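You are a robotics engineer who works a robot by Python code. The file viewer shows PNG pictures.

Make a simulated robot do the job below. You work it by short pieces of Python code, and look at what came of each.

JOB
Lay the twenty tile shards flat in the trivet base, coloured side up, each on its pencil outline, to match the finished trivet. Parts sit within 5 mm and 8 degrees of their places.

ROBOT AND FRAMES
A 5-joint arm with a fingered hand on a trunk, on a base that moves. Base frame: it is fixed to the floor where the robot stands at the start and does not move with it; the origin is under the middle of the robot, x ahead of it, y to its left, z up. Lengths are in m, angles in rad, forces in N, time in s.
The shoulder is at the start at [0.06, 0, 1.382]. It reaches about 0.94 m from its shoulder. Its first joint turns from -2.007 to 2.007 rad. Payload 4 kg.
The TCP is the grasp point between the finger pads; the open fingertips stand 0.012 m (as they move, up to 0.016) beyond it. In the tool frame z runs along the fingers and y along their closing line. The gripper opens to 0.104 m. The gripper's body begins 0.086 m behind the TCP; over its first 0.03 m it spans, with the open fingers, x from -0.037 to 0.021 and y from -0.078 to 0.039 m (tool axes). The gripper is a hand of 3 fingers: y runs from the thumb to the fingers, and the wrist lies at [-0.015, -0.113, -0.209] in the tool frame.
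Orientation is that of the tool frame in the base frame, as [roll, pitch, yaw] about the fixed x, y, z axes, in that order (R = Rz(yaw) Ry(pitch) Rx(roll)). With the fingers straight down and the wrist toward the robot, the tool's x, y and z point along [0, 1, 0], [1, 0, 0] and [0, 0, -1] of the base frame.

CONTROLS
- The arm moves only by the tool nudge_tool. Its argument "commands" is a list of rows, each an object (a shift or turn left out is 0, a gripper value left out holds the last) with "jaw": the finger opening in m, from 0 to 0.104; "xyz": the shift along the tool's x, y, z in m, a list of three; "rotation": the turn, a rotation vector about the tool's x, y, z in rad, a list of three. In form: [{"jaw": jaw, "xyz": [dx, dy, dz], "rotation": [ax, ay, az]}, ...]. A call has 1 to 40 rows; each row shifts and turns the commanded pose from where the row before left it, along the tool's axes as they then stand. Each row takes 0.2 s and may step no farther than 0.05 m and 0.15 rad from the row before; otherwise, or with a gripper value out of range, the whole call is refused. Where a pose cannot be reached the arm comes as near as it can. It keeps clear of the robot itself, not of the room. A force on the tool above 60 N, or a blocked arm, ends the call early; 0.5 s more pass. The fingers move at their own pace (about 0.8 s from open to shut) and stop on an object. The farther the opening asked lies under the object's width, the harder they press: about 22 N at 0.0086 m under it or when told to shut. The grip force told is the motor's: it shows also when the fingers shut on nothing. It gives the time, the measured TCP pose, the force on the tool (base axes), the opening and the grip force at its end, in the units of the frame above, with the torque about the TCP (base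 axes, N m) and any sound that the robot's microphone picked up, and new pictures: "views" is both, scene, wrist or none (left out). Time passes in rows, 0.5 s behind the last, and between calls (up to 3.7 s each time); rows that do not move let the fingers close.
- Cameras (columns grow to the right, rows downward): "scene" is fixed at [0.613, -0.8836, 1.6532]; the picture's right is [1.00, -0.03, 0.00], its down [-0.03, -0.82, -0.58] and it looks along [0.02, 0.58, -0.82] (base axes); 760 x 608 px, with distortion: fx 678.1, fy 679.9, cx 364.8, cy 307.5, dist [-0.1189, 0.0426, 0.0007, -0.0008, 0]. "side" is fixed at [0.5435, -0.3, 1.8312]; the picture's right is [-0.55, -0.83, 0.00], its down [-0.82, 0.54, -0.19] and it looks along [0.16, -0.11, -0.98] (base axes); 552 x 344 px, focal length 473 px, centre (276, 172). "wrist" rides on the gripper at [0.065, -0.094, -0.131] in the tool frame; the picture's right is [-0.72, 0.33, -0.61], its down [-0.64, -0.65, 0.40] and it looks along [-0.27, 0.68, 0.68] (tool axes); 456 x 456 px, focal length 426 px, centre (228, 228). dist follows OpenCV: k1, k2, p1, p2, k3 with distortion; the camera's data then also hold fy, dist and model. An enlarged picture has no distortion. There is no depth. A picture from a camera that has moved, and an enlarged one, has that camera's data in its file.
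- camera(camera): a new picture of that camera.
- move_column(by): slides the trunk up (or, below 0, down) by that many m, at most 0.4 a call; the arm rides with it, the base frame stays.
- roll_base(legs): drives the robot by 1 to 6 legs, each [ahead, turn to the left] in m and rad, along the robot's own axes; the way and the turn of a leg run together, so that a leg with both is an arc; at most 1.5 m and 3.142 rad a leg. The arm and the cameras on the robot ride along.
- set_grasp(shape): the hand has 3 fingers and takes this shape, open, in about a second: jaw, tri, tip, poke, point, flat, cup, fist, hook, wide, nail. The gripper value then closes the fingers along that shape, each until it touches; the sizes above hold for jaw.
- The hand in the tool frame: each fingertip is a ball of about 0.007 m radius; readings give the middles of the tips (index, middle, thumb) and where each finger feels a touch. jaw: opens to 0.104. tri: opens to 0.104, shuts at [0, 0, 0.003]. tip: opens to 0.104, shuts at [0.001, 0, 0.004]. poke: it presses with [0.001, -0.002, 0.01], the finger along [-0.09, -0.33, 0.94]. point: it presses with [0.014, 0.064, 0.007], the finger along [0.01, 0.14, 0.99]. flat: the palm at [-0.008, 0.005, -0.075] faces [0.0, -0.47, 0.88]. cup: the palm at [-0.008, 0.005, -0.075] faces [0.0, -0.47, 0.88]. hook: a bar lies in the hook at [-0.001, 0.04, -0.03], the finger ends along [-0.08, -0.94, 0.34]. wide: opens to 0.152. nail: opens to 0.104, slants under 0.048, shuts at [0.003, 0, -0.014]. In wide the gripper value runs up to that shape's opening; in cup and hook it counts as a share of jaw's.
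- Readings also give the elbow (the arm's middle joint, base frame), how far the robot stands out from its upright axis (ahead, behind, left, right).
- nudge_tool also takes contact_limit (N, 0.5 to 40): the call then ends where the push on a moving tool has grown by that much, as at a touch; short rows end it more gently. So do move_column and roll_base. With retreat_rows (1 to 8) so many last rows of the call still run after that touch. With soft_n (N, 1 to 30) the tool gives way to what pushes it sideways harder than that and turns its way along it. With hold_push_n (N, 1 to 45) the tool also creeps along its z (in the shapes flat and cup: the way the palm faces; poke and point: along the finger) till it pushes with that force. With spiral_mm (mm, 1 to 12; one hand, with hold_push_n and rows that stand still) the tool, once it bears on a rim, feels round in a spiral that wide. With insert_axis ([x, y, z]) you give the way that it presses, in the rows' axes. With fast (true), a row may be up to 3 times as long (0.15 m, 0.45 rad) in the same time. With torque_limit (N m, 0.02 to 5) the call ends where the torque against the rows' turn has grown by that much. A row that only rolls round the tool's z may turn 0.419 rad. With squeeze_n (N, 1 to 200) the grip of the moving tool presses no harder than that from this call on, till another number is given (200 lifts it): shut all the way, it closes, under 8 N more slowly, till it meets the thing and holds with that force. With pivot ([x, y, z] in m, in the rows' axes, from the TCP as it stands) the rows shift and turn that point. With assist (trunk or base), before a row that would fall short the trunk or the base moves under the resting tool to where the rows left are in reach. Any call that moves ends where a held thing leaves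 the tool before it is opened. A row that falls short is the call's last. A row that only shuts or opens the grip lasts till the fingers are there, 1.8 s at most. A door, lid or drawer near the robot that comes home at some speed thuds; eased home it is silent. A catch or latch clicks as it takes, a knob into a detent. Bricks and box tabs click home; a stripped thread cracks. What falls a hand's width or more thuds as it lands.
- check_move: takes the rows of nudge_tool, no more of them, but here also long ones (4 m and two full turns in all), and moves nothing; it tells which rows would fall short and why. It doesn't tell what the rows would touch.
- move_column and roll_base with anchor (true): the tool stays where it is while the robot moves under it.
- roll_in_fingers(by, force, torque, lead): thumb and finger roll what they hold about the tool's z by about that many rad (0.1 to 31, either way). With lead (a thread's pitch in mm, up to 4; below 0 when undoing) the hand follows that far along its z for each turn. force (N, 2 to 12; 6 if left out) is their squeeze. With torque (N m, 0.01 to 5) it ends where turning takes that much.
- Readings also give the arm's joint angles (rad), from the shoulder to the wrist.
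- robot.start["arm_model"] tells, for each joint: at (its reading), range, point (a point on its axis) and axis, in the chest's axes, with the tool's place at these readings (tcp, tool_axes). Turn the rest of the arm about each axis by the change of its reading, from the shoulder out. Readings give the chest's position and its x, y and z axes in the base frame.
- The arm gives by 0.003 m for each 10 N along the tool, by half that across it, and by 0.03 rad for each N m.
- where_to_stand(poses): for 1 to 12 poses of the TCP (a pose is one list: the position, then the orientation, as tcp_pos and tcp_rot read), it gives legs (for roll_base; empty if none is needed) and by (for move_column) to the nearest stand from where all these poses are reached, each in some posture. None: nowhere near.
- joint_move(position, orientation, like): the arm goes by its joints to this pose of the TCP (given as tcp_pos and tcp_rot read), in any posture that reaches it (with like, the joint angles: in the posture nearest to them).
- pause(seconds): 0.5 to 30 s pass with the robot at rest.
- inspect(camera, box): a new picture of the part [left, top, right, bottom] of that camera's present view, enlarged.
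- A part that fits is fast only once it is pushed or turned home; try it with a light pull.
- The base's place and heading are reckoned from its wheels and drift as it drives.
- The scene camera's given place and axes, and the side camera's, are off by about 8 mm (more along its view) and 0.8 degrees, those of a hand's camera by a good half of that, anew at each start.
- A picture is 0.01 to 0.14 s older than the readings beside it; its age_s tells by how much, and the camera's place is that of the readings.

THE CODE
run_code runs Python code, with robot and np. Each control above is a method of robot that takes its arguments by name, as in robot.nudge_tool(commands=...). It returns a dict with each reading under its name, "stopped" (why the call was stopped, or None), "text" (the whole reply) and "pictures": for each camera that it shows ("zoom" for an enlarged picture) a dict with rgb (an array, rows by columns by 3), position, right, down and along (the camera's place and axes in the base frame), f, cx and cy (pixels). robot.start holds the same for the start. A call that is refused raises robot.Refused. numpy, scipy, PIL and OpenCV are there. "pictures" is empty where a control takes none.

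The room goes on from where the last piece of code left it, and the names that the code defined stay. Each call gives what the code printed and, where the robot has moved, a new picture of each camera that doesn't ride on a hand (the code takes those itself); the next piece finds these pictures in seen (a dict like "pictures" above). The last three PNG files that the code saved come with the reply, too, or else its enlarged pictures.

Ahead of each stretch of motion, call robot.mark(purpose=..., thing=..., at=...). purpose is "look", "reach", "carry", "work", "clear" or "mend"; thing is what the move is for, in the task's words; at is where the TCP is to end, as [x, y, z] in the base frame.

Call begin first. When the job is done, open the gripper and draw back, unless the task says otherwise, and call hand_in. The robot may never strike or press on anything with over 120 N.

Request:
begin()

```text
The code runs in /workdir/runs/start0.
time_s: 0.0
tcp_pos: [0.3351, 0.0177, 0.9538]
tcp_rot: [3.14, -0.003, 1.574]
wrist_force: [-0.3, -0.1, 0.0]
ft_torque: [0.02, -0.05, -0.05]
gripper_width: 0.1035
gripper_force: 0.1
shape: jaw
fingertips: [[0.0067, 0.0585, 0.0034], [-0.0108, 0.0594, 0.0046], [-0.0005, -0.0591, 0.002]]
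joint angles: [-0.007, 1.175, 0.0, 2.557, 0.0, -1.236, 0.005]
elbow: [0.3865, 0.0022, 1.4774]
trunk travel left (down, up): [-0.895, 0.095]
robot x, y, heading: [-0.0011, -0.0003, 0.002]
stands out: [0.457, 0.286, 0.326, 0.326]
chest position: [0.0007, 0.0007, 1.3817]
chest axes: [[1.0, 0.0, 0.0], [0.0, 1.0, -0.0001], [0.0, 0.0001, 1.0]]
at 0 s; pictures: scene, side
```

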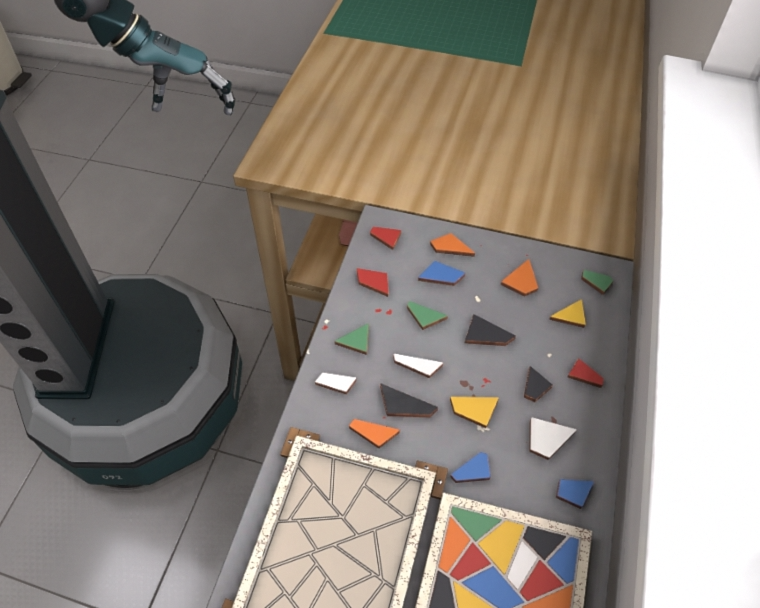

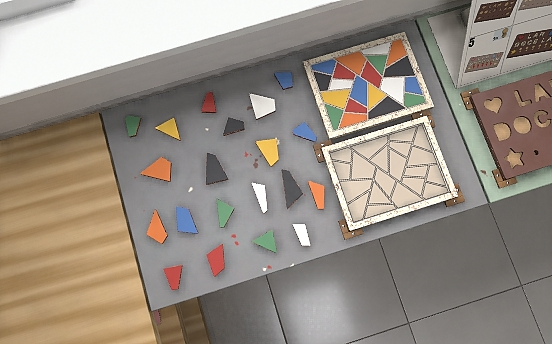

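```python
import numpy as np, cv2, json
from PIL import Image
s=robot.start
for k,v in s.items():
    if k not in('pictures','text'): print(k,v)
for k,v in s['pictures'].items():
    print(k,{a:(b if a!='rgb' else b.shape) for a,b in v.items()})
r=robot.inspect(camera='side',box=[300,20,480,240])
print(r['text']); z=r['pictures']; print({k:{a:(b if a!='rgb' else b.shape) for a,b in v.items()} for k,v in z.items()})
r=robot.inspect(camera='side',box=[110,60,340,300])
r=robot.camera(camera='wrist'); print(r['text']); print({k:{a:(b if a!='rgb' else b.shape) for a,b in v.items()} for k,v in r['pictures'].items()})
```

```text
stopped None
time_s 0.0
tcp_pos [0.3351, 0.0177, 0.9538]
tcp_rot [3.14, -0.003, 1.574]
wrist_force [-0.3, -0.1, 0.0]
ft_torque [0.02, -0.05, -0.05]
gripper_width 0.1035
gripper_force 0.1
shape jaw
fingertips [[0.0067, 0.0585, 0.0034], [-0.0108, 0.0594, 0.0046], [-0.0005, -0.0591, 0.002]]
joint angles [-0.007, 1.175, 0.0, 2.557, 0.0, -1.236, 0.005]
elbow [0.3865, 0.0022, 1.4774]
trunk travel left (down, up) [-0.895, 0.095]
robot x, y, heading [-0.0011, -0.0003, 0.002]
stands out [0.457, 0.286, 0.326, 0.326]
chest position [0.0007, 0.0007, 1.3817]
chest axes [[1.0, 0.0, 0.0], [0.0, 1.0, -0.0001], [0.0, 0.0001, 1.0]]
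arm_model {'at': [-0.00716, 1.17426, 0.0, 2.55778, 0.0, -1.23622, 0.00593], 'range': [[-1.95477, 1.95477], [-0.31416, 2.70526], [0.0, 0.0], [0.03491, 2.56563], [0.0, 0.0], [-2.00713, 2.00713], [-3.00197, 3.00197]], 'point': [[0.06, -0.0001, -0.0999], [0.06, -0.0001, 0.0001], [0.1539, 0.0006, 0.0394], [0.3874, 0.0022, 0.0967], [0.3553, 0.002, -0.0184], [0.2211, 0.0011, -0.2187], [0.2632, 0.0014, -0.2746]], 'axis': [[0.0, 0.0001, -1.0], [-0.0072, 1.0, 0.0001], [0.0, 0.0, 0.0], [-0.0072, 1.0, 0.0001], [0.0, 0.0, 0.0], [-0.0072, 1.0, 0.0001], [0.6018, 0.0044, -0.7986]], 'slides': [False, False, False, False, False, False, False], 'tcp': [0.3345, 0.0172, -0.4279], 'tool_axes': [[-0.0024, 1.0, 0.0037], [1.0, 0.0024, 0.0001], [0.0, 0.0037, -1.0]]}
scene {'position': array([ 0.613 , -0.8836,  1.6532]), 'right': array([ 0.9995, -0.0328,  0.    ]), 'down': array([-0.0267, -0.8155, -0.5781]), 'along': array([ 0.0189,  0.5778, -0.8159]), 'f': 678.1, 'cx': 364.8, 'cy': 307.5, 'fy': 679.9, 'dist': array([-0.1189,  0.0426,  0.0007, -0.0008,  0.    ]), 'model': 'radial', 'age_s': 0.04, 'rgb': (608, 760, 3)}
wrist {'position': array([0.2398, 0.0819, 1.0846]), 'right': array([ 0.3267, -0.722 ,  0.61  ]), 'down': array([-0.6515, -0.6396, -0.4081]), 'along': array([ 0.6847, -0.2641, -0.6793]), 'f': 426.4, 'cx': 228.0, 'cy': 228.0, 'age_s': 0.03, 'rgb': (456, 456, 3)}
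side {'position': array([ 0.5435, -0.3   ,  1.8312]), 'right': array([-0.5535, -0.8329,  0.    ]), 'down': array([-0.8172,  0.543 , -0.1933]), 'along': array([ 0.161 , -0.107 , -0.9811]), 'f': 472.6, 'cx': 276.0, 'cy': 172.0, 'age_s': 0.036, 'rgb': (344, 552, 3)}
1.56 times; it has an f, cx and cy of its own
{'zoom': {'position': array([ 0.5435, -0.3   ,  1.8312]), 'right': array([-0.5535, -0.8329,  0.    ]), 'down': array([-0.8172,  0.543 , -0.1933]), 'along': array([ 0.161 , -0.107 , -0.9811]), 'f': 738.9, 'cx': 120.4, 'cy': 237.7, 'age_s': 0.036, 'rgb': (344, 552, 3)}}
taken
{'wrist': {'position': array([0.2398, 0.0819, 1.0846]), 'right': array([ 0.3267, -0.722 ,  0.61  ]), 'down': array([-0.6515, -0.6396, -0.4081]), 'along': array([ 0.6847, -0.2641, -0.6793]), 'f': 426.4, 'cx': 228.0, 'cy': 228.0, 'age_s': 0.03, 'rgb': (456, 456, 3)}}
at 0 s; pictures: 002_zoom.png, 003_zoom.png
```

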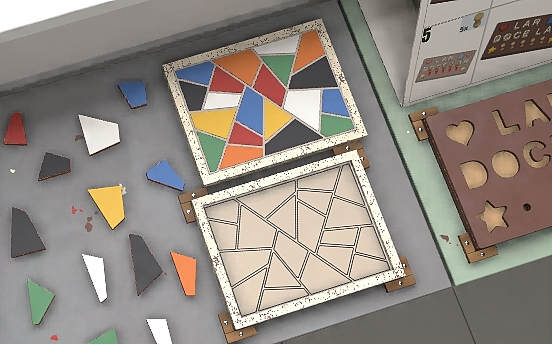

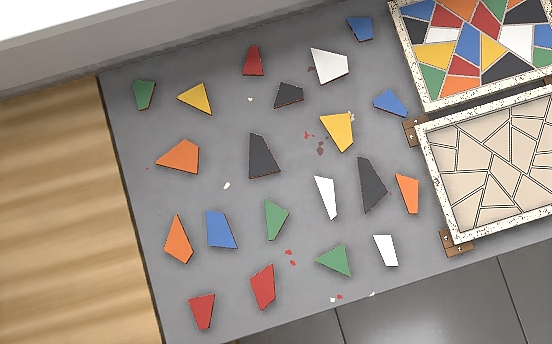

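```python
def camd(p):
    return {k:(np.array(v,float) if k in('position','right','down','along','dist') else v) for k,v in p.items() if k!='rgb'}
def mosaic(cam, box, S=6):
    base=robot.start['pictures'][cam]
    H,W=base['rgb'].shape[:2]
    bw,bh=W/S,H/S
    l,t,r_,b=box
    f=base['f']*S
    OW,OH=int((r_-l)*S),int((b-t)*S)
    cx=(base['cx']-l)*S; cy=(base['cy']-t)*S
    acc=np.zeros((OH,OW,3),np.float32); ws=np.zeros((OH,OW),np.float32)
    nx=int(np.ceil((r_-l-bw)/(bw*0.85)))+1; ny=int(np.ceil((b-t-bh)/(bh*0.85)))+1
    for y in np.linspace(t,b-bh,max(ny,1)):
        for x in np.linspace(l,r_-bw,max(nx,1)):
            z=robot.inspect(camera=cam,box=[float(x),float(y),float(x+bw),float(y+bh)])['pictures']['zoom']
            k=f/z['f']
            M=np.array([[k,0,cx-k*z['cx']],[0,k,cy-k*z['cy']]])
            im=z['rgb'].astype(np.float32)
            h,w=im.shape[:2]
            wy=np.minimum(np.arange(h),np.arange(h)[::-1])+0.01; wx=np.minimum(np.arange(w),np.arange(w)[::-1])+0.01
            wt=np.minimum(wy[:,None],wx[None]).astype(np.float32)**2
            wi=cv2.warpAffine(im,M,(OW,OH),flags=cv2.INTER_LINEAR,borderMode=cv2.BORDER_REPLICATE); ww=cv2.warpAffine(wt,M,(OW,OH))
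            acc+=wi*ww[...,None]; ws+=ww
    out=(acc/np.maximum(ws,1e-9)[...,None]).clip(0,255).astype(np.uint8)
    d=camd(z); d.update(f=f,cx=cx,cy=cy,rgb=out)
    return d
z=robot.inspect(camera='scene',box=[300,200,426.67,301.33])
print(z['text'],camd(z['pictures']['zoom']))
z=robot.inspect(camera='side',box=[300,100,392,157.33])
print(z['text'],camd(z['pictures']['zoom']))
import time
t0=time.time()
Mside=mosaic('side',[100,20,480,320]); print(time.time()-t0)
Image.fromarray(Mside['rgb']).save('mside.png')
```

```text
5.97 times; it has an f, cx and cy of its own {'position': array([ 0.613 , -0.8836,  1.6532]), 'right': array([ 0.9995, -0.0328,  0.    ]), 'down': array([-0.0267, -0.8155, -0.5781]), 'along': array([ 0.0189,  0.5778, -0.8159]), 'f': 4051.4, 'cx': 388.4, 'cy': 643.3, 'age_s': 0.04}
6.00 times; it has an f, cx and cy of its own {'position': array([ 0.5435, -0.3   ,  1.8312]), 'right': array([-0.5535, -0.8329,  0.    ]), 'down': array([-0.8172,  0.543 , -0.1933]), 'along': array([ 0.161 , -0.107 , -0.9811]), 'f': 2835.4, 'cx': -144.0, 'cy': 432.1, 'age_s': 0.036}
17.467086791992188
at 0 s; pictures: none, as the robot has not moved
```

```python
Mscene=mosaic('scene',[200,180,660,608])
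Image.fromarray(Mscene['rgb']).save('mscene.png')
import os; print(os.getcwd(), os.listdir('.')[:10], len(os.listdir('.')))
```

```text
/workdir/runs/start0 ['now.json', '.link', '.new', 'mscene.png', '.mark', '.shown', 'printed.txt', 'mside.png', 'pics'] 9
at 0 s; pictures: none, as the robot has not moved
```

View /workdir/runs/start0/mside.png

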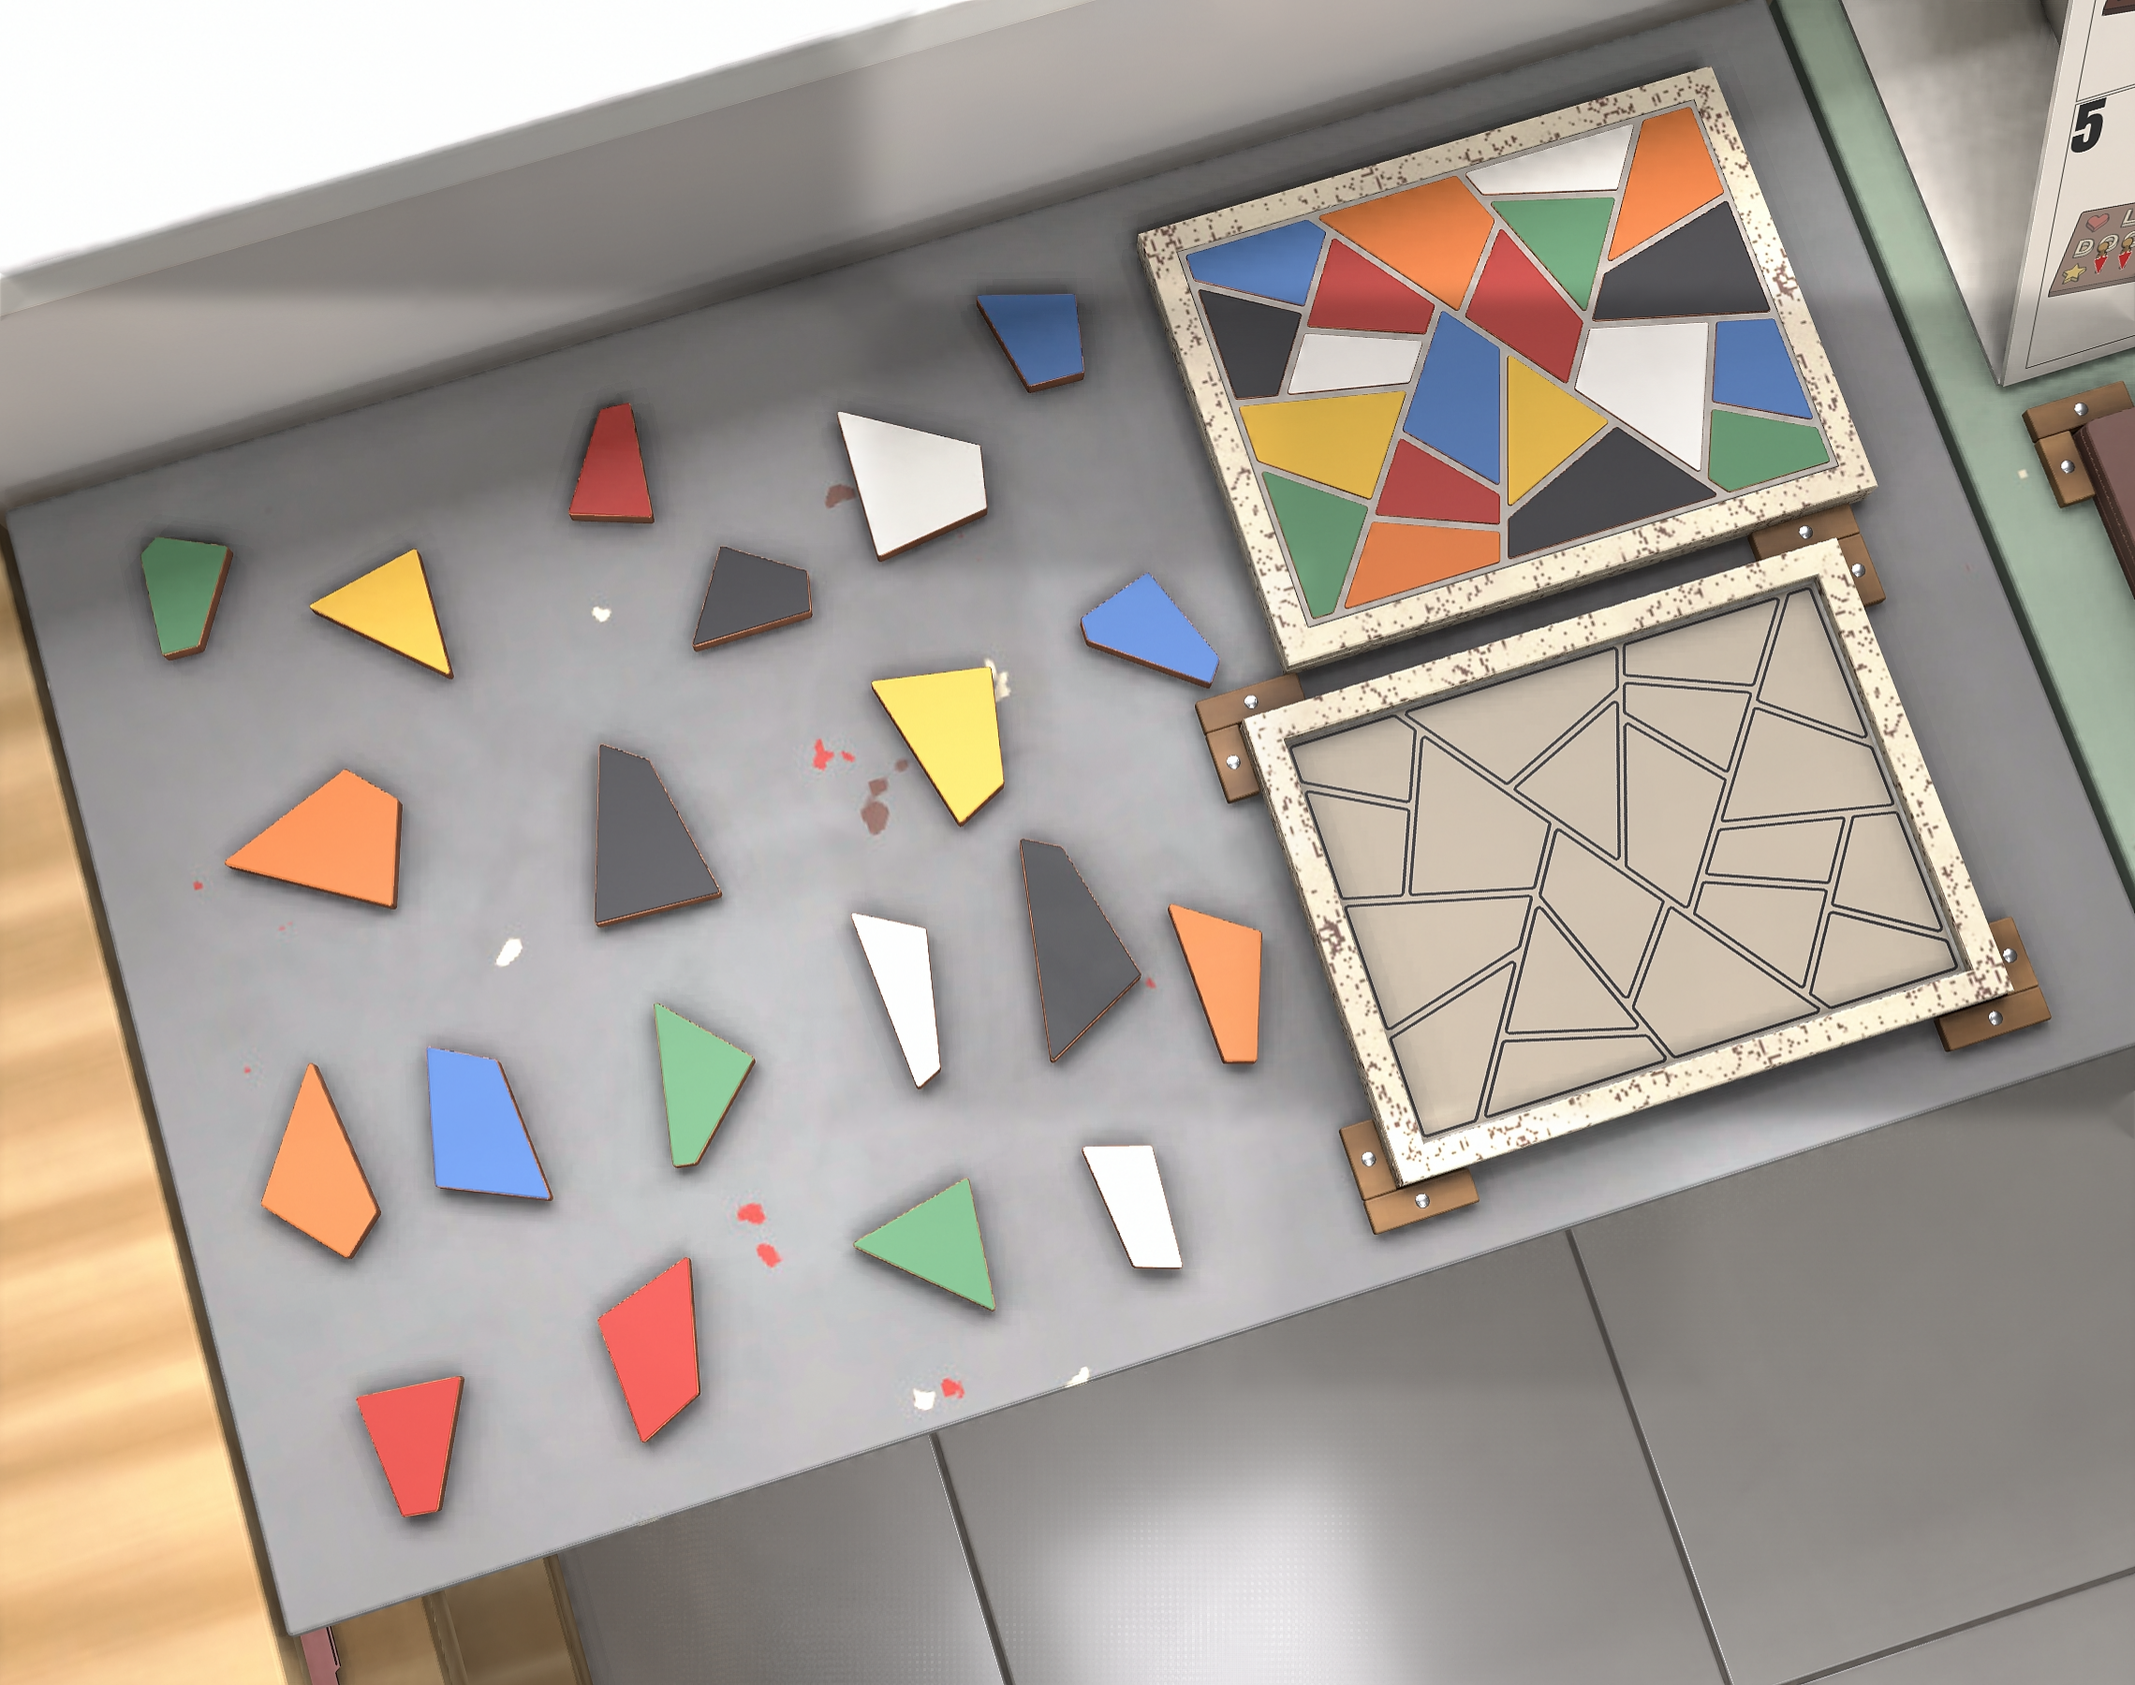

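View /workdir/runs/start0/mscene.png

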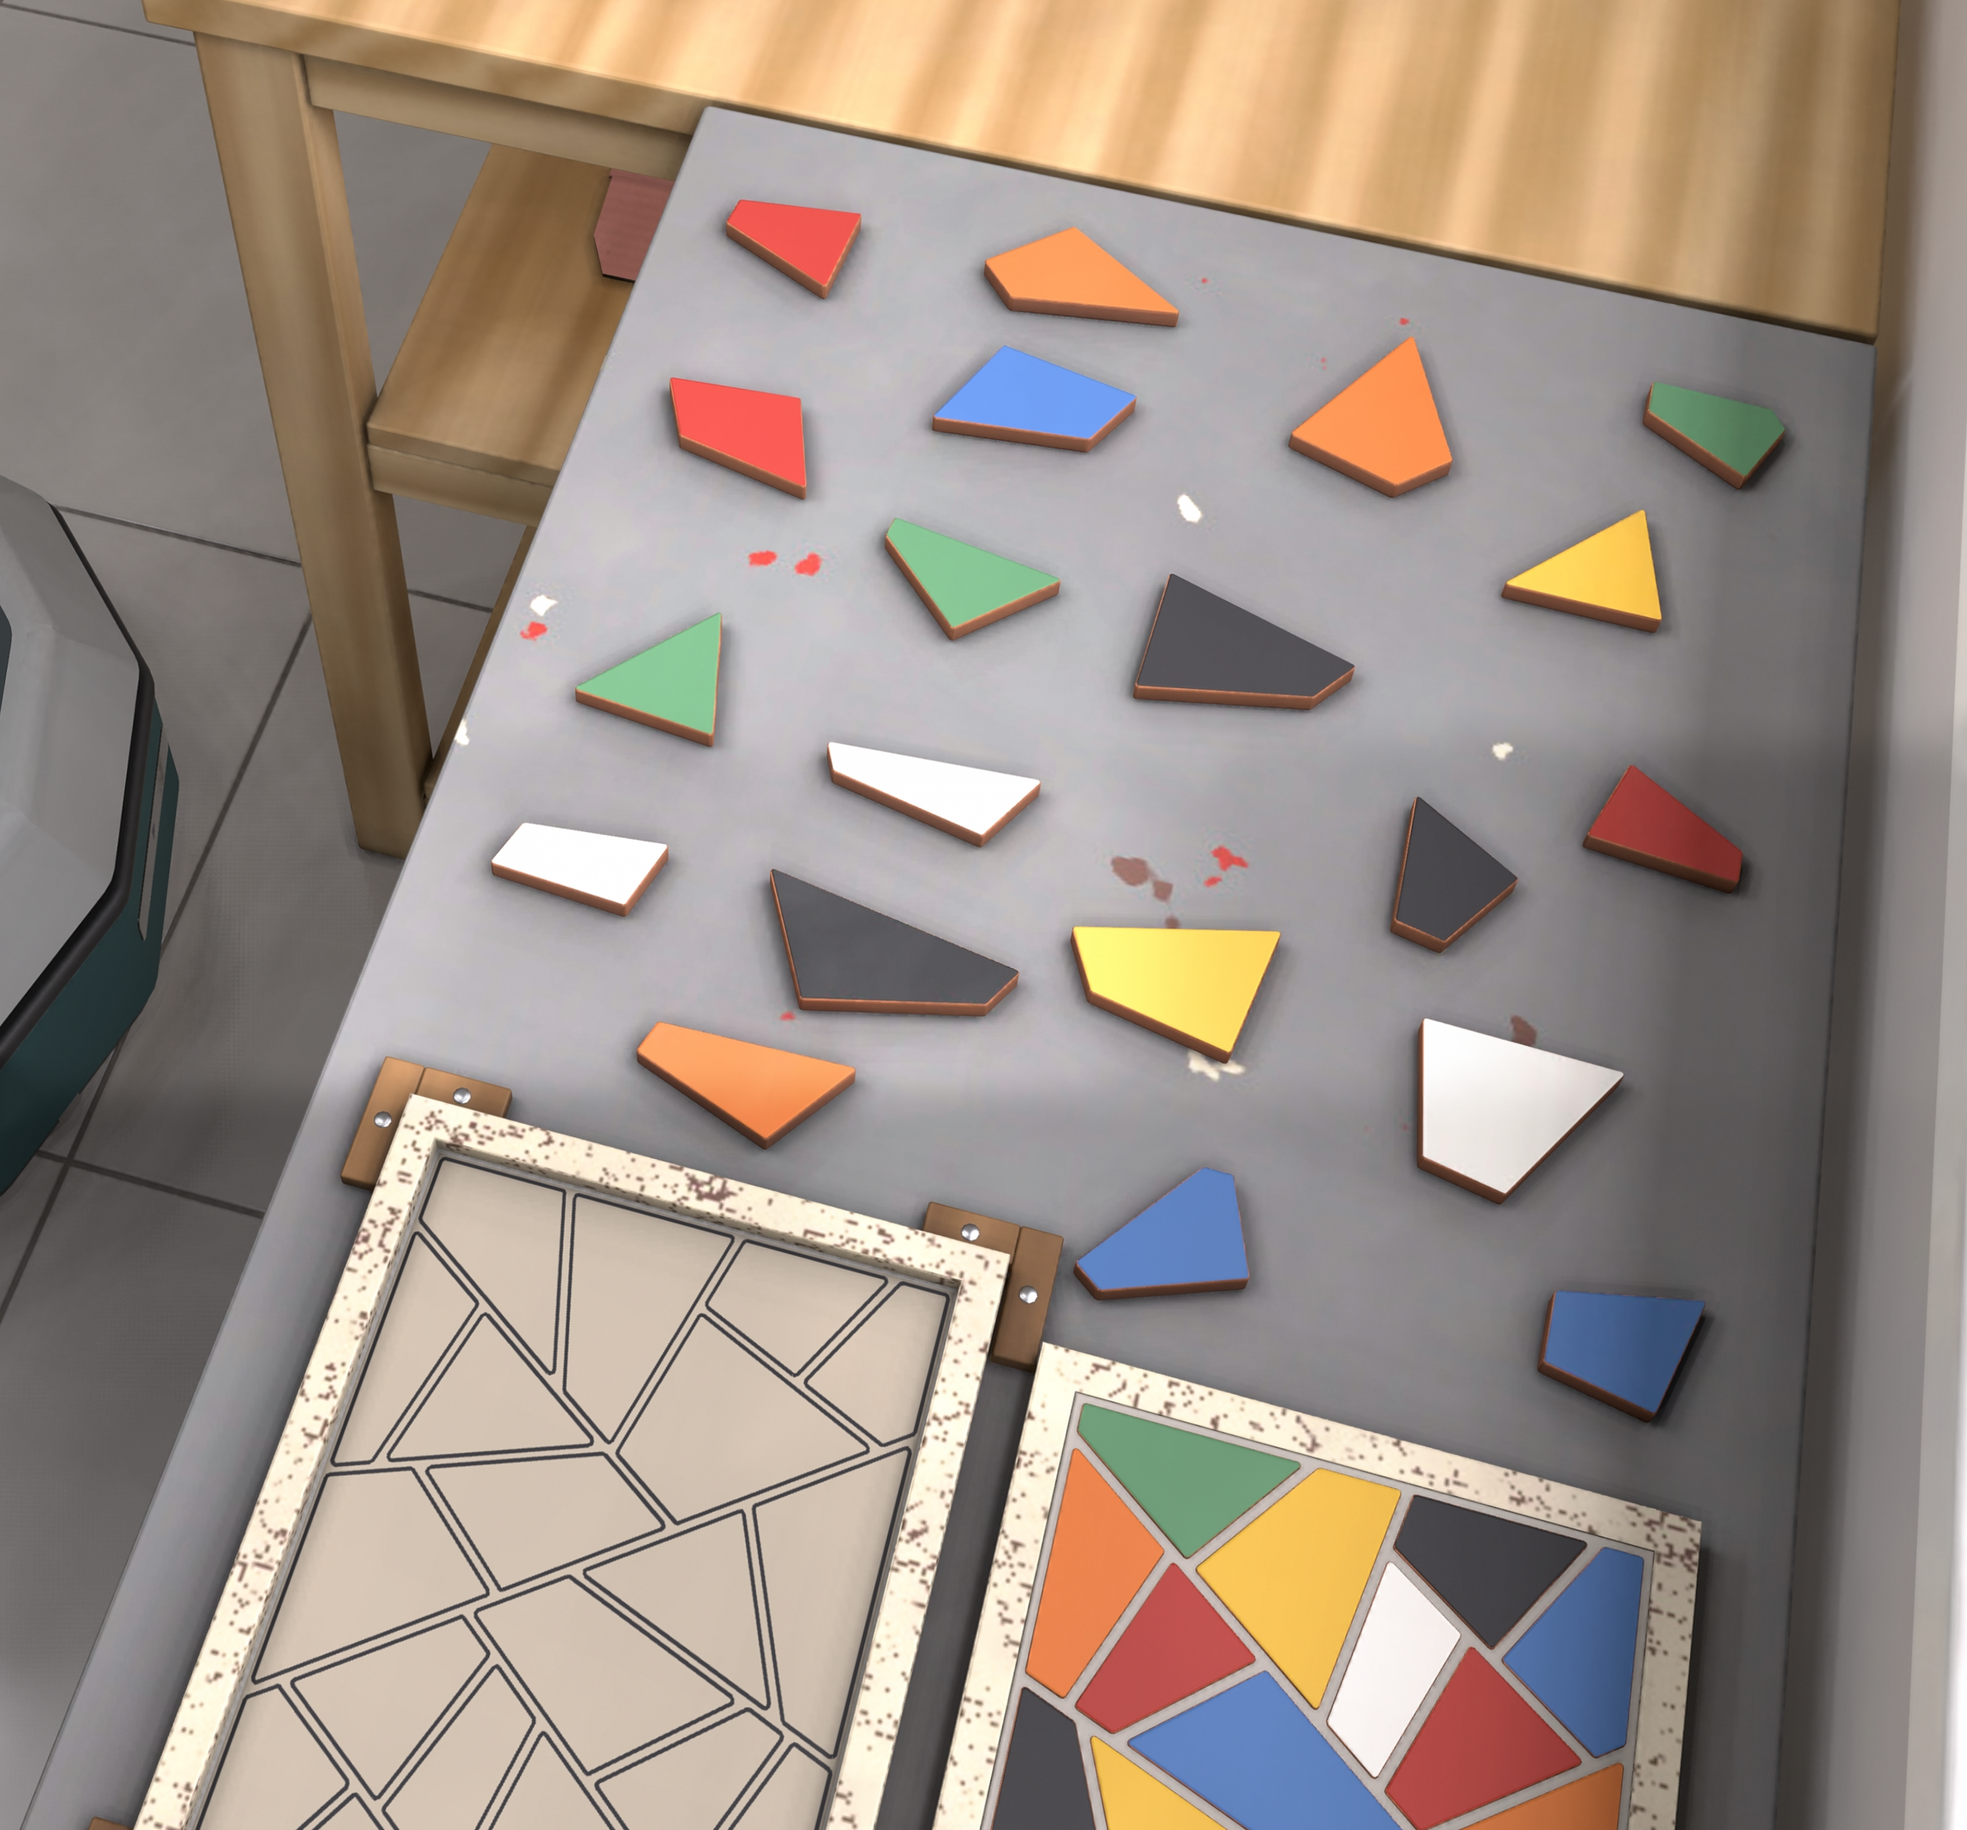

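```python
from scipy import ndimage as ndi, optimize as opt
from scipy.spatial.transform import Rotation as Rot
ks=2280/2164; kc=2760/1988
side0={
'G1':[(157,545),(231,553),(203,656),(165,664),(143,562)],
'Y1':[(314,614),(421,556),(457,684)],
'R1':[(612,410),(639,408),(661,523),(578,520)],
'K1':[(731,554),(818,579),(821,618),(703,654)],
'W1':[(849,417),(993,451),(999,514),(891,563)],
'B1':[(990,298),(1089,297),(1098,377),(1042,390)],
'B2':[(1163,579),(1235,671),(1227,692),(1099,647),(1096,628)],
'Y2':[(884,691),(1004,676),(1017,793),(974,833)],
'O1':[(228,874),(350,780),(404,812),(399,918)],
'K2':[(609,755),(657,770),(729,904),(604,936)],
'W2':[(864,926),(938,940),(953,1084),(931,1102)],
'K3':[(1035,851),(1076,858),(1155,988),(1066,1074)],
'O2':[(1185,917),(1278,944),(1273,1076),(1241,1076)],
'O3':[(316,1076),(383,1228),(353,1274),(264,1221)],
'B3':[(434,1061),(505,1075),(558,1215),(442,1202)],
'G2':[(664,1016),(764,1073),(704,1181),(684,1182)],
'G3':[(865,1262),(980,1193),(1007,1328)],
'W3':[(1097,1163),(1167,1161),(1197,1284),(1149,1283)],
'R2':[(606,1336),(698,1274),(708,1411),(653,1461)],
'R3':[(362,1417),(467,1395),(443,1531),(409,1536)]}
scene0={
'G1':[(1804,433),(1761,482),(1663,416),(1671,386),(1791,413)],
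'Y1':[(1662,515),(1679,627),(1519,592)],
'R1':[(1760,861),(1758,893),(1602,845),(1649,773)],
'K1':[(1533,887),(1458,952),(1408,931),(1433,805)],
'W1':[(1642,1085),(1520,1208),(1435,1169),(1439,1029)],
'B1':[(1724,1316),(1672,1429),(1560,1375),(1572,1305)],
'B2':[(1262,1292),(1111,1305),(1088,1279),(1217,1179),(1246,1187)],
'Y2':[(1294,942),(1243,1065),(1102,1001),(1085,937)],
'O1':[(1428,339),(1467,464),(1410,491),(1304,439)],
'K2':[(1369,674),(1326,705),(1148,691),(1184,580)],
'W2':[(1052,790),(992,846),(841,778),(837,750)],
'K3':[(1029,983),(996,1015),(808,1009),(779,879)],
'O2':[(864,1081),(774,1152),(644,1060),(665,1033)],
'O3':[(1192,317),(1023,301),(996,265),(1087,229)],
'B3':[(1148,401),(1101,444),(943,422),(1015,349)],
'G2':[(1072,586),(963,636),(896,540),(905,523)],
'G3':[(729,618),(720,743),(581,695)],
'W3':[(675,854),(633,916),(497,870),(529,832)],
'R2':[(809,403),(815,494),(688,440),(677,381)],
'R3':[(870,216),(834,291),(735,224),(748,202)]}
def refine_poly(img,P,w=4.0,it=2):
    # fit the edge where the colour leaves the top face's colour
    P=np.array(P,float); im=img.astype(np.float32)
    for _ in range(it):
        c=P.mean(0); L=[]
        for i in range(len(P)):
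            a,b=P[i],P[(i+1)%len(P)]; d=b-a; l=np.linalg.norm(d); d=d/l; n=np.array([d[1],-d[0]])
            if n@(a-c)<0:n=-n
            ts=np.linspace(min(6,l*.25),l-min(6,l*.25),max(6,int(l/2))); ss=np.arange(-w-3,w+.01,.25)
            pts=a+ts[:,None,None]*d+ss[None,:,None]*n
            v=np.stack([ndi.map_coordinates(im[...,k],[pts[...,1],pts[...,0]],order=1) for k in range(3)],-1)
            v=ndi.uniform_filter1d(v,5,axis=0)
            dv=np.linalg.norm(v-v[:,:4].mean(1,keepdims=True),axis=-1)
            off=[]
            for row in dv:
                th=min(0.5*row.max(),45); j=np.argmax(row>th); j=max(j,1)
                off.append(ss[j-1]+.25*(th-row[j-1])/max(row[j]-row[j-1],1e-6))
            off=np.clip(np.array(off),-w-3,w)
            if l>45:
                k=np.polyfit(ts,off,1); res=off-np.polyval(k,ts); ok=abs(res)<max(2*res.std(),.3); k=np.polyfit(ts[ok],off[ok],1)
            else: k=[0,np.median(off)]
            L.append((a+k[1]*n,d+k[0]*n))
        Q=[]
        for i in range(len(P)):
            (p,d),(q,e)=L[i-1],L[i]; t=np.linalg.solve(np.array([d,-e]).T,q-p); Q.append(p+t[0]*d)
        P=np.array(Q)
    return P
PS={k:refine_poly(Mside['rgb'],np.array(v)*ks) for k,v in side0.items()}
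PC={k:refine_poly(Mscene['rgb'],np.array(v)*kc) for k,v in scene0.items()}
def Rc(c): return np.array([c['right'],c['down'],c['along']])
def ray(c,uv):
    uv=np.atleast_2d(np.array(uv,float)); d=np.c_[(uv[:,0]-c['cx'])/c['f'],(uv[:,1]-c['cy'])/c['f'],np.ones(len(uv))]@Rc(c); return d
def onz(c,uv,z):
    d=ray(c,uv); return c['position']+d*((z-c['position'][2])/d[:,2:3])
def proj(c,X):
    q=(np.atleast_2d(X)-c['position'])@Rc(c).T; return np.c_[c['cx']+c['f']*q[:,0]/q[:,2],c['cy']+c['f']*q[:,1]/q[:,2]]
def tri(cs,uvs):
    A=np.zeros((3,3));b=np.zeros(3)
    for c,uv in zip(cs,uvs):
        d=ray(c,uv)[0]; d/=np.linalg.norm(d); M=np.eye(3)-np.outer(d,d); A+=M; b+=M@c['position']
    X=np.linalg.solve(A,b); return X,[np.round(proj(c,X)[0]-uv,1) for c,uv in zip(cs,uvs)]
for k in PS:
    Xs=[tri([Mside,Mscene],[a,b]) for a,b in zip(PS[k],PC[k])]
    print(k,np.round(np.mean([x[0] for x in Xs],0),4),np.round([x[0][2] for x in Xs],4),Xs[0][1])
```

```text
G1 [ 1.0247 -0.1946  0.7425] [0.741  0.7429 0.7439 0.7435 0.7411] [array([-17.4, -28.9]), array([-48.3,  10.3])]
Y1 [ 0.9633 -0.2659  0.7452] [0.7442 0.7444 0.747 ] [array([-16.7, -27.4]), array([-46.5,   9.2])]
R1 [ 0.966  -0.3799  0.745 ] [0.7452 0.7433 0.7458 0.7459] [array([-12.9, -22.3]), array([-41.2,   7. ])]
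K1 [ 0.8797 -0.3992  0.7491] [0.7477 0.7488 0.7494 0.7506] [array([-13.2, -21.7]), array([-40.4,   6.5])]
W1 [ 0.8827 -0.4845  0.7478] [0.7458 0.7475 0.7488 0.7488] [array([-11.7, -19.8]), array([-38.7,   5.8])]
B1 [ 0.908  -0.5643  0.7455] [0.7442 0.7447 0.7466 0.7465] [array([ -9.9, -17.4]), array([-35.7,   4.7])]
B2 [ 0.7697 -0.5262  0.7523] [0.7506 0.7531 0.7534 0.7514 0.7529] [array([-10.5, -15.8]), array([-32.6,   4.4])]
Y2 [ 0.7785 -0.4334  0.7526] [0.7508 0.7515 0.7539 0.7543] [array([-13.2, -20.1]), array([-38.2,   5.7])]
O1 [ 0.8914 -0.1973  0.7481] [0.7469 0.7474 0.7482 0.75  ] [array([-18.9, -29.4]), array([-47.4,   9.2])]
K2 [ 0.821  -0.3031  0.7517] [0.7497 0.7508 0.7526 0.7537] [array([-15.3, -23.8]), array([-42.1,   7. ])]
W2 [ 0.6979 -0.356   0.7567] [0.7547 0.7557 0.7582 0.7582] [array([-14.8, -21.3]), array([-39. ,   5.5])]
K3 [ 0.6844 -0.4265  0.757 ] [0.755  0.7561 0.7575 0.7594] [array([-13.3, -18.8]), array([-36.4,   4.9])]
O2 [ 0.627  -0.4665  0.7589] [0.757  0.7582 0.7603 0.7602] [array([-12.6, -16.8]), array([-33.7,   4.3])]
O3 [ 0.7702 -0.1181  0.7534] [0.7512 0.7543 0.755  0.7531] [array([-19.5, -29.3]), array([-46.7,   8. ])]
B3 [ 0.7557 -0.1827  0.7546] [0.753  0.7537 0.7564 0.7551] [array([-18.7, -27.9]), array([-45.6,   7.4])]
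G2 [ 0.7142 -0.2615  0.7561] [0.7546 0.7563 0.7561 0.7574] [array([-17. , -24.9]), array([-43. ,   6.3])]
G3 [ 0.6086 -0.3114  0.7607] [0.7598 0.7601 0.7621] [array([-17., -23.]), array([-40.4,   4.6])]
W3 [ 0.5755 -0.3858  0.7618] [0.7604 0.7611 0.7631 0.7627] [array([-14.8, -19.2]), array([-36.4,   4.1])]
R2 [ 0.6368 -0.1949  0.7598] [0.7582 0.7584 0.7609 0.7617] [array([-19.1, -27. ]), array([-44.1,   5.4])]
R3 [ 0.6594 -0.0949  0.7586] [0.7567 0.7581 0.7598 0.7598] [array([-21.1, -30.6]), array([-46.9,   6.2])]
at 0 s; pictures: none, as the robot has not moved
```

```python
def adj(c,p):
    d=dict(c); R=Rot.from_rotvec(p[3:6]).as_matrix()
    d['position']=c['position']+p[:3]
    for k in('right','down','along'): d[k]=R@c[k]
    return d
US=np.vstack([PS[k] for k in PS]); UC=np.vstack([PC[k] for k in PS])
def res(p):
    a=adj(Mside,p[:6]); b=adj(Mscene,p[6:12]); z=p[12]
    X=onz(a,US,z); r=(proj(b,X)-UC).ravel()/1.5
    pri=np.r_[p[:3]/0.008,p[3:6]/0.012,p[6:9]/0.008,p[9:12]/0.012]
    return np.r_[r,pri]
sol=opt.least_squares(res,np.r_[np.zeros(12),0.75],loss='soft_l1',x_scale=0.01)
print(np.round(sol.x,4),np.std(res(sol.x)[:-12])*1.5)
print(np.round(np.sqrt(np.diag(np.linalg.inv(sol.jac.T@sol.jac))),4))
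pcal=sol.x.copy()
CS=adj(Mside,pcal[:6]); CC=adj(Mscene,pcal[6:12]); ZT=pcal[12]
zh=robot.inspect(camera='scene',box=[130,30,256.67,131.33])['pictures']['zoom']
Image.fromarray(zh['rgb']).save('a.png')
w=robot.camera(camera='wrist')['pictures']['wrist']; Image.fromarray(w['rgb']).resize((912,912),Image.BICUBIC).save('b.png')
for nm,uv in dict(tableFL=(295,1658),tableBL=(8,520),tableFR=(2164,1060)).items(): print(nm,onz(CS,np.array(uv)*ks,ZT-.008))
print(onz(CS,np.array([(1260,731),(1861,546),(2040,1008),(1420,1199)])*ks,ZT+.006))
```

```text
[ 0.002  -0.001   0.0044 -0.0014 -0.0016 -0.0107 -0.002   0.001  -0.0044
  0.0055  0.0043  0.0205  0.7758] 1.0490070351318164
[0.007  0.008  0.0072 0.0023 0.0026 0.0128 0.007  0.008  0.0072 0.0012
 0.0012 0.0128 0.0199]
tableFL [[ 0.61786892 -0.02374109  0.76778358]]
tableBL [[ 1.07429286 -0.16178544  0.76778358]]
tableFR [[ 0.39523959 -0.75960059  0.76778358]]
[[ 0.70621739 -0.53636946  0.78178358]
 [ 0.63161465 -0.78465738  0.78178358]
 [ 0.44086623 -0.72612018  0.78178358]
 [ 0.5178207  -0.47940989  0.78178358]]
at 0 s; pictures: a.png, b.png
```

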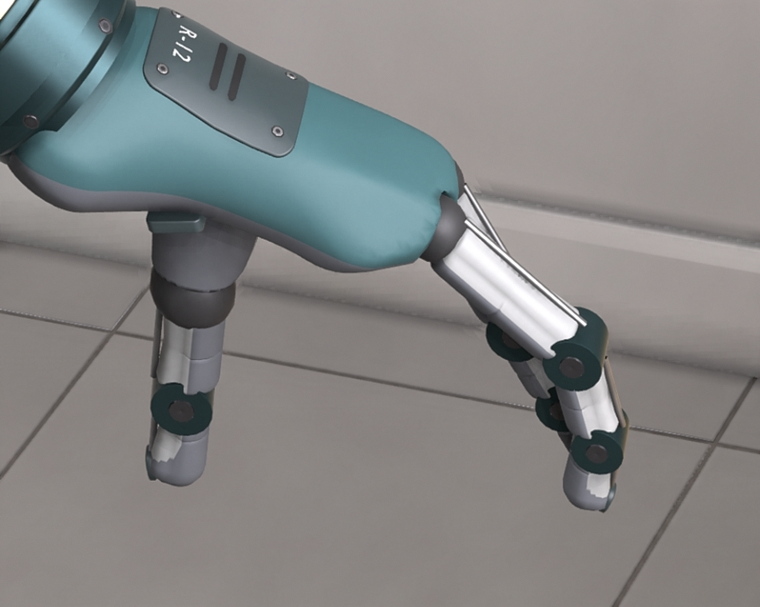

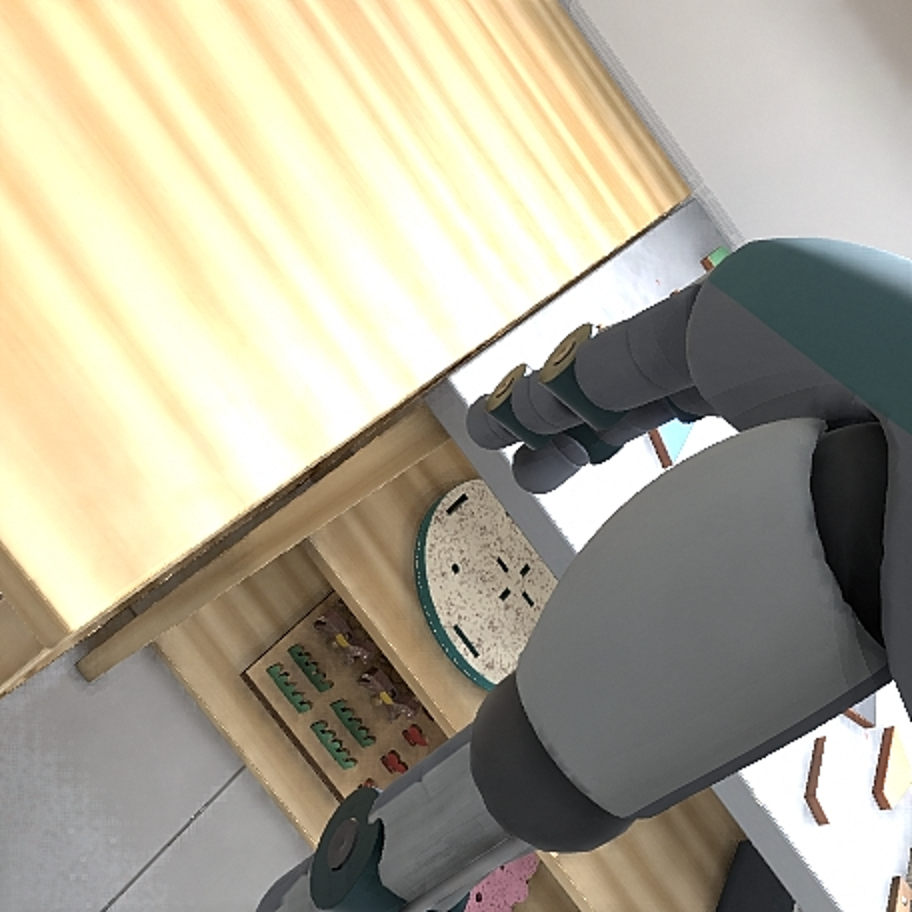

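```python
img=Mside['rgb']
g=img.astype(np.float32).mean(-1)
inner=np.array([(1300,748),(1843,582),(1995,985),(1440,1160)])*ks
mask=np.zeros(g.shape,np.uint8); cv2.fillPoly(mask,[inner.astype(np.int32)],1)
lab,n=ndi.label((g>135)&(mask>0))
OUT=[]
vis=img.copy()
for i in range(1,n+1):
    m=(lab==i); a=m.sum()
    if a<3000: continue
    cnt=max(cv2.findContours(m.astype(np.uint8),cv2.RETR_EXTERNAL,cv2.CHAIN_APPROX_NONE)[0],key=len)
    if cv2.contourArea(cv2.convexHull(cnt))>1.15*a: print('skip',a); continue
    ap=cv2.approxPolyDP(cv2.convexHull(cnt),4.5,True)[:,0].astype(float)
    OUT.append(dict(cnt=cnt[:,0].astype(float),ap=ap))
print(len(OUT),[len(o['ap']) for o in OUT])
def area_cent(P):
    x,y=P[:,0],P[:,1]; x2,y2=np.roll(x,-1),np.roll(y,-1); cr=x*y2-x2*y; A=cr.sum()/2
    return A,np.array([((x+x2)*cr).sum(),((y+y2)*cr).sum()])/(6*A)
def ccw(P): return P if area_cent(P)[0]>0 else P[::-1]
def R2(a): return np.array([[np.cos(a),-np.sin(a)],[np.sin(a),np.cos(a)]])
def sdist(P,X):
    # signed distance (max over the edges) to a convex ccw polygon
    d=np.roll(P,-1,0)-P; n=np.c_[d[:,1],-d[:,0]]/np.linalg.norm(d,axis=1)[:,None]
    return (np.einsum('ij,kj->ki',n,X)-(n*P).sum(1)).max(1)
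def build(CS,ZT,zfloor):
    SH={k:ccw(onz(CS,PS[k],ZT)[:,:2]) for k in PS}
    OC=[onz(CS,o['cnt'],zfloor)[:,:2] for o in OUT]
    return SH,OC
SH,OC=build(CS,ZT,ZT-0.002)
def match(P,C,a0s):
    c=area_cent(P)[1]; cc=area_cent(C)[1]; best=None
    Cs=C[::4]
    sc=[np.std(sdist(P-c,(Cs-cc)@R2(a))) for a in a0s]
    a=a0s[int(np.argmin(sc))]
    s=opt.least_squares(lambda p:sdist(P-c,(Cs-p[1:3])@R2(p[0]))-p[3],[a,*cc,0],loss='soft_l1',f_scale=3e-4,x_scale=[1,.03,.03,.03])
    return np.std(s.fun),s.x
names=list(SH)
cost=np.zeros((20,len(OC))); X={}
for i,k in enumerate(names):
    for j,C in enumerate(OC):
        cost[i,j],X[i,j]=match(SH[k],C,np.radians(np.arange(-180,180,4)))
        cost[i,j]+=abs(X[i,j][3]+0.0005)*.5
ri,ci=opt.linear_sum_assignment(cost)
ASG={}
for i,j in zip(ri,ci):
    k=names[i]; x=X[i,j]; ASG[k]=j
    print(k,j,'cost %.2f next %.2f'%(cost[i,j]*1e3,np.sort(cost[i])[1]*1e3),'from',np.round(area_cent(SH[k])[1],3),'to',np.round(x[1:3],3),'rot %.1f'%np.degrees(x[0]),'off %.2f'%(x[3]*1e3))
    cv2.putText(vis,k,tuple((OUT[j]['cnt'].mean(0)-[22,-10]).astype(int)),0,1.1,(200,0,0),3)
    cv2.putText(vis,k,tuple((PS[k].mean(0)-[22,-10]).astype(int)),0,1.1,(0,0,0) if k[0]!='K' else (255,255,255),3)
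Image.fromarray(vis).resize((1520,1200),Image.LANCZOS).save('a.png')
```

```text
skip 25537
20 [4, 4, 4, 4, 3, 4, 5, 4, 4, 4, 4, 4, 4, 4, 4, 3, 4, 5, 4, 4]
G1 6 cost 0.21 next 1.49 from [ 1.002 -0.206] to [ 0.667 -0.569] rot -87.7 off -0.54
Y1 4 cost 0.23 next 0.81 from [ 0.945 -0.273] to [ 0.608 -0.638] rot 114.0 off -0.26
R1 3 cost 0.30 next 1.20 from [ 0.945 -0.382] to [ 0.605 -0.692] rot 73.2 off -0.61
K1 10 cost 0.35 next 1.59 from [ 0.867 -0.4  ] to [ 0.509 -0.717] rot 89.8 off -0.12
W1 8 cost 0.29 next 1.80 from [ 0.871 -0.483] to [ 0.617 -0.588] rot -21.8 off -0.16
B1 9 cost 0.23 next 1.37 from [ 0.894 -0.564] to [ 0.638 -0.548] rot -11.5 off -0.31
B2 17 cost 0.30 next 1.34 from [ 0.761 -0.529] to [ 0.483 -0.692] rot 37.5 off -0.28
Y2 5 cost 0.28 next 2.37 from [ 0.771 -0.436] to [ 0.561 -0.715] rot 63.8 off -0.22
O1 16 cost 0.19 next 2.38 from [ 0.875 -0.202] to [ 0.51  -0.629] rot 157.9 off -0.42
K2 14 cost 0.40 next 1.95 from [ 0.804 -0.306] to [ 0.588 -0.547] rot -86.9 off -0.03
W2 19 cost 0.23 next 1.66 from [ 0.694 -0.361] to [ 0.519 -0.562] rot 86.3 off -0.33
K3 2 cost 0.28 next 2.76 from [ 0.67  -0.426] to [ 0.646 -0.635] rot -80.2 off -0.26
O2 1 cost 0.19 next 1.93 from [ 0.625 -0.47 ] to [ 0.625 -0.715] rot -91.6 off -0.46
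O3 18 cost 0.24 next 2.31 from [ 0.762 -0.127] to [ 0.548 -0.528] rot -42.0 off -0.30
B3 7 cost 0.38 next 2.88 from [ 0.743 -0.189] to [ 0.578 -0.659] rot 155.0 off 0.01
G2 0 cost 0.44 next 0.84 from [ 0.709 -0.271] to [ 0.594 -0.744] rot -170.5 off -0.17
G3 15 cost 0.31 next 1.16 from [ 0.601 -0.315] to [ 0.545 -0.58 ] rot 152.4 off -0.14
W3 11 cost 0.23 next 2.67 from [ 0.571 -0.389] to [ 0.54  -0.687] rot -107.8 off -0.35
R2 12 cost 0.28 next 2.95 from [ 0.63  -0.201] to [ 0.562 -0.613] rot -147.6 off -0.21
R3 13 cost 0.23 next 1.23 from [ 0.654 -0.104] to [ 0.519 -0.665] rot -118.3 off -0.42
at 0 s; pictures: a.png
```

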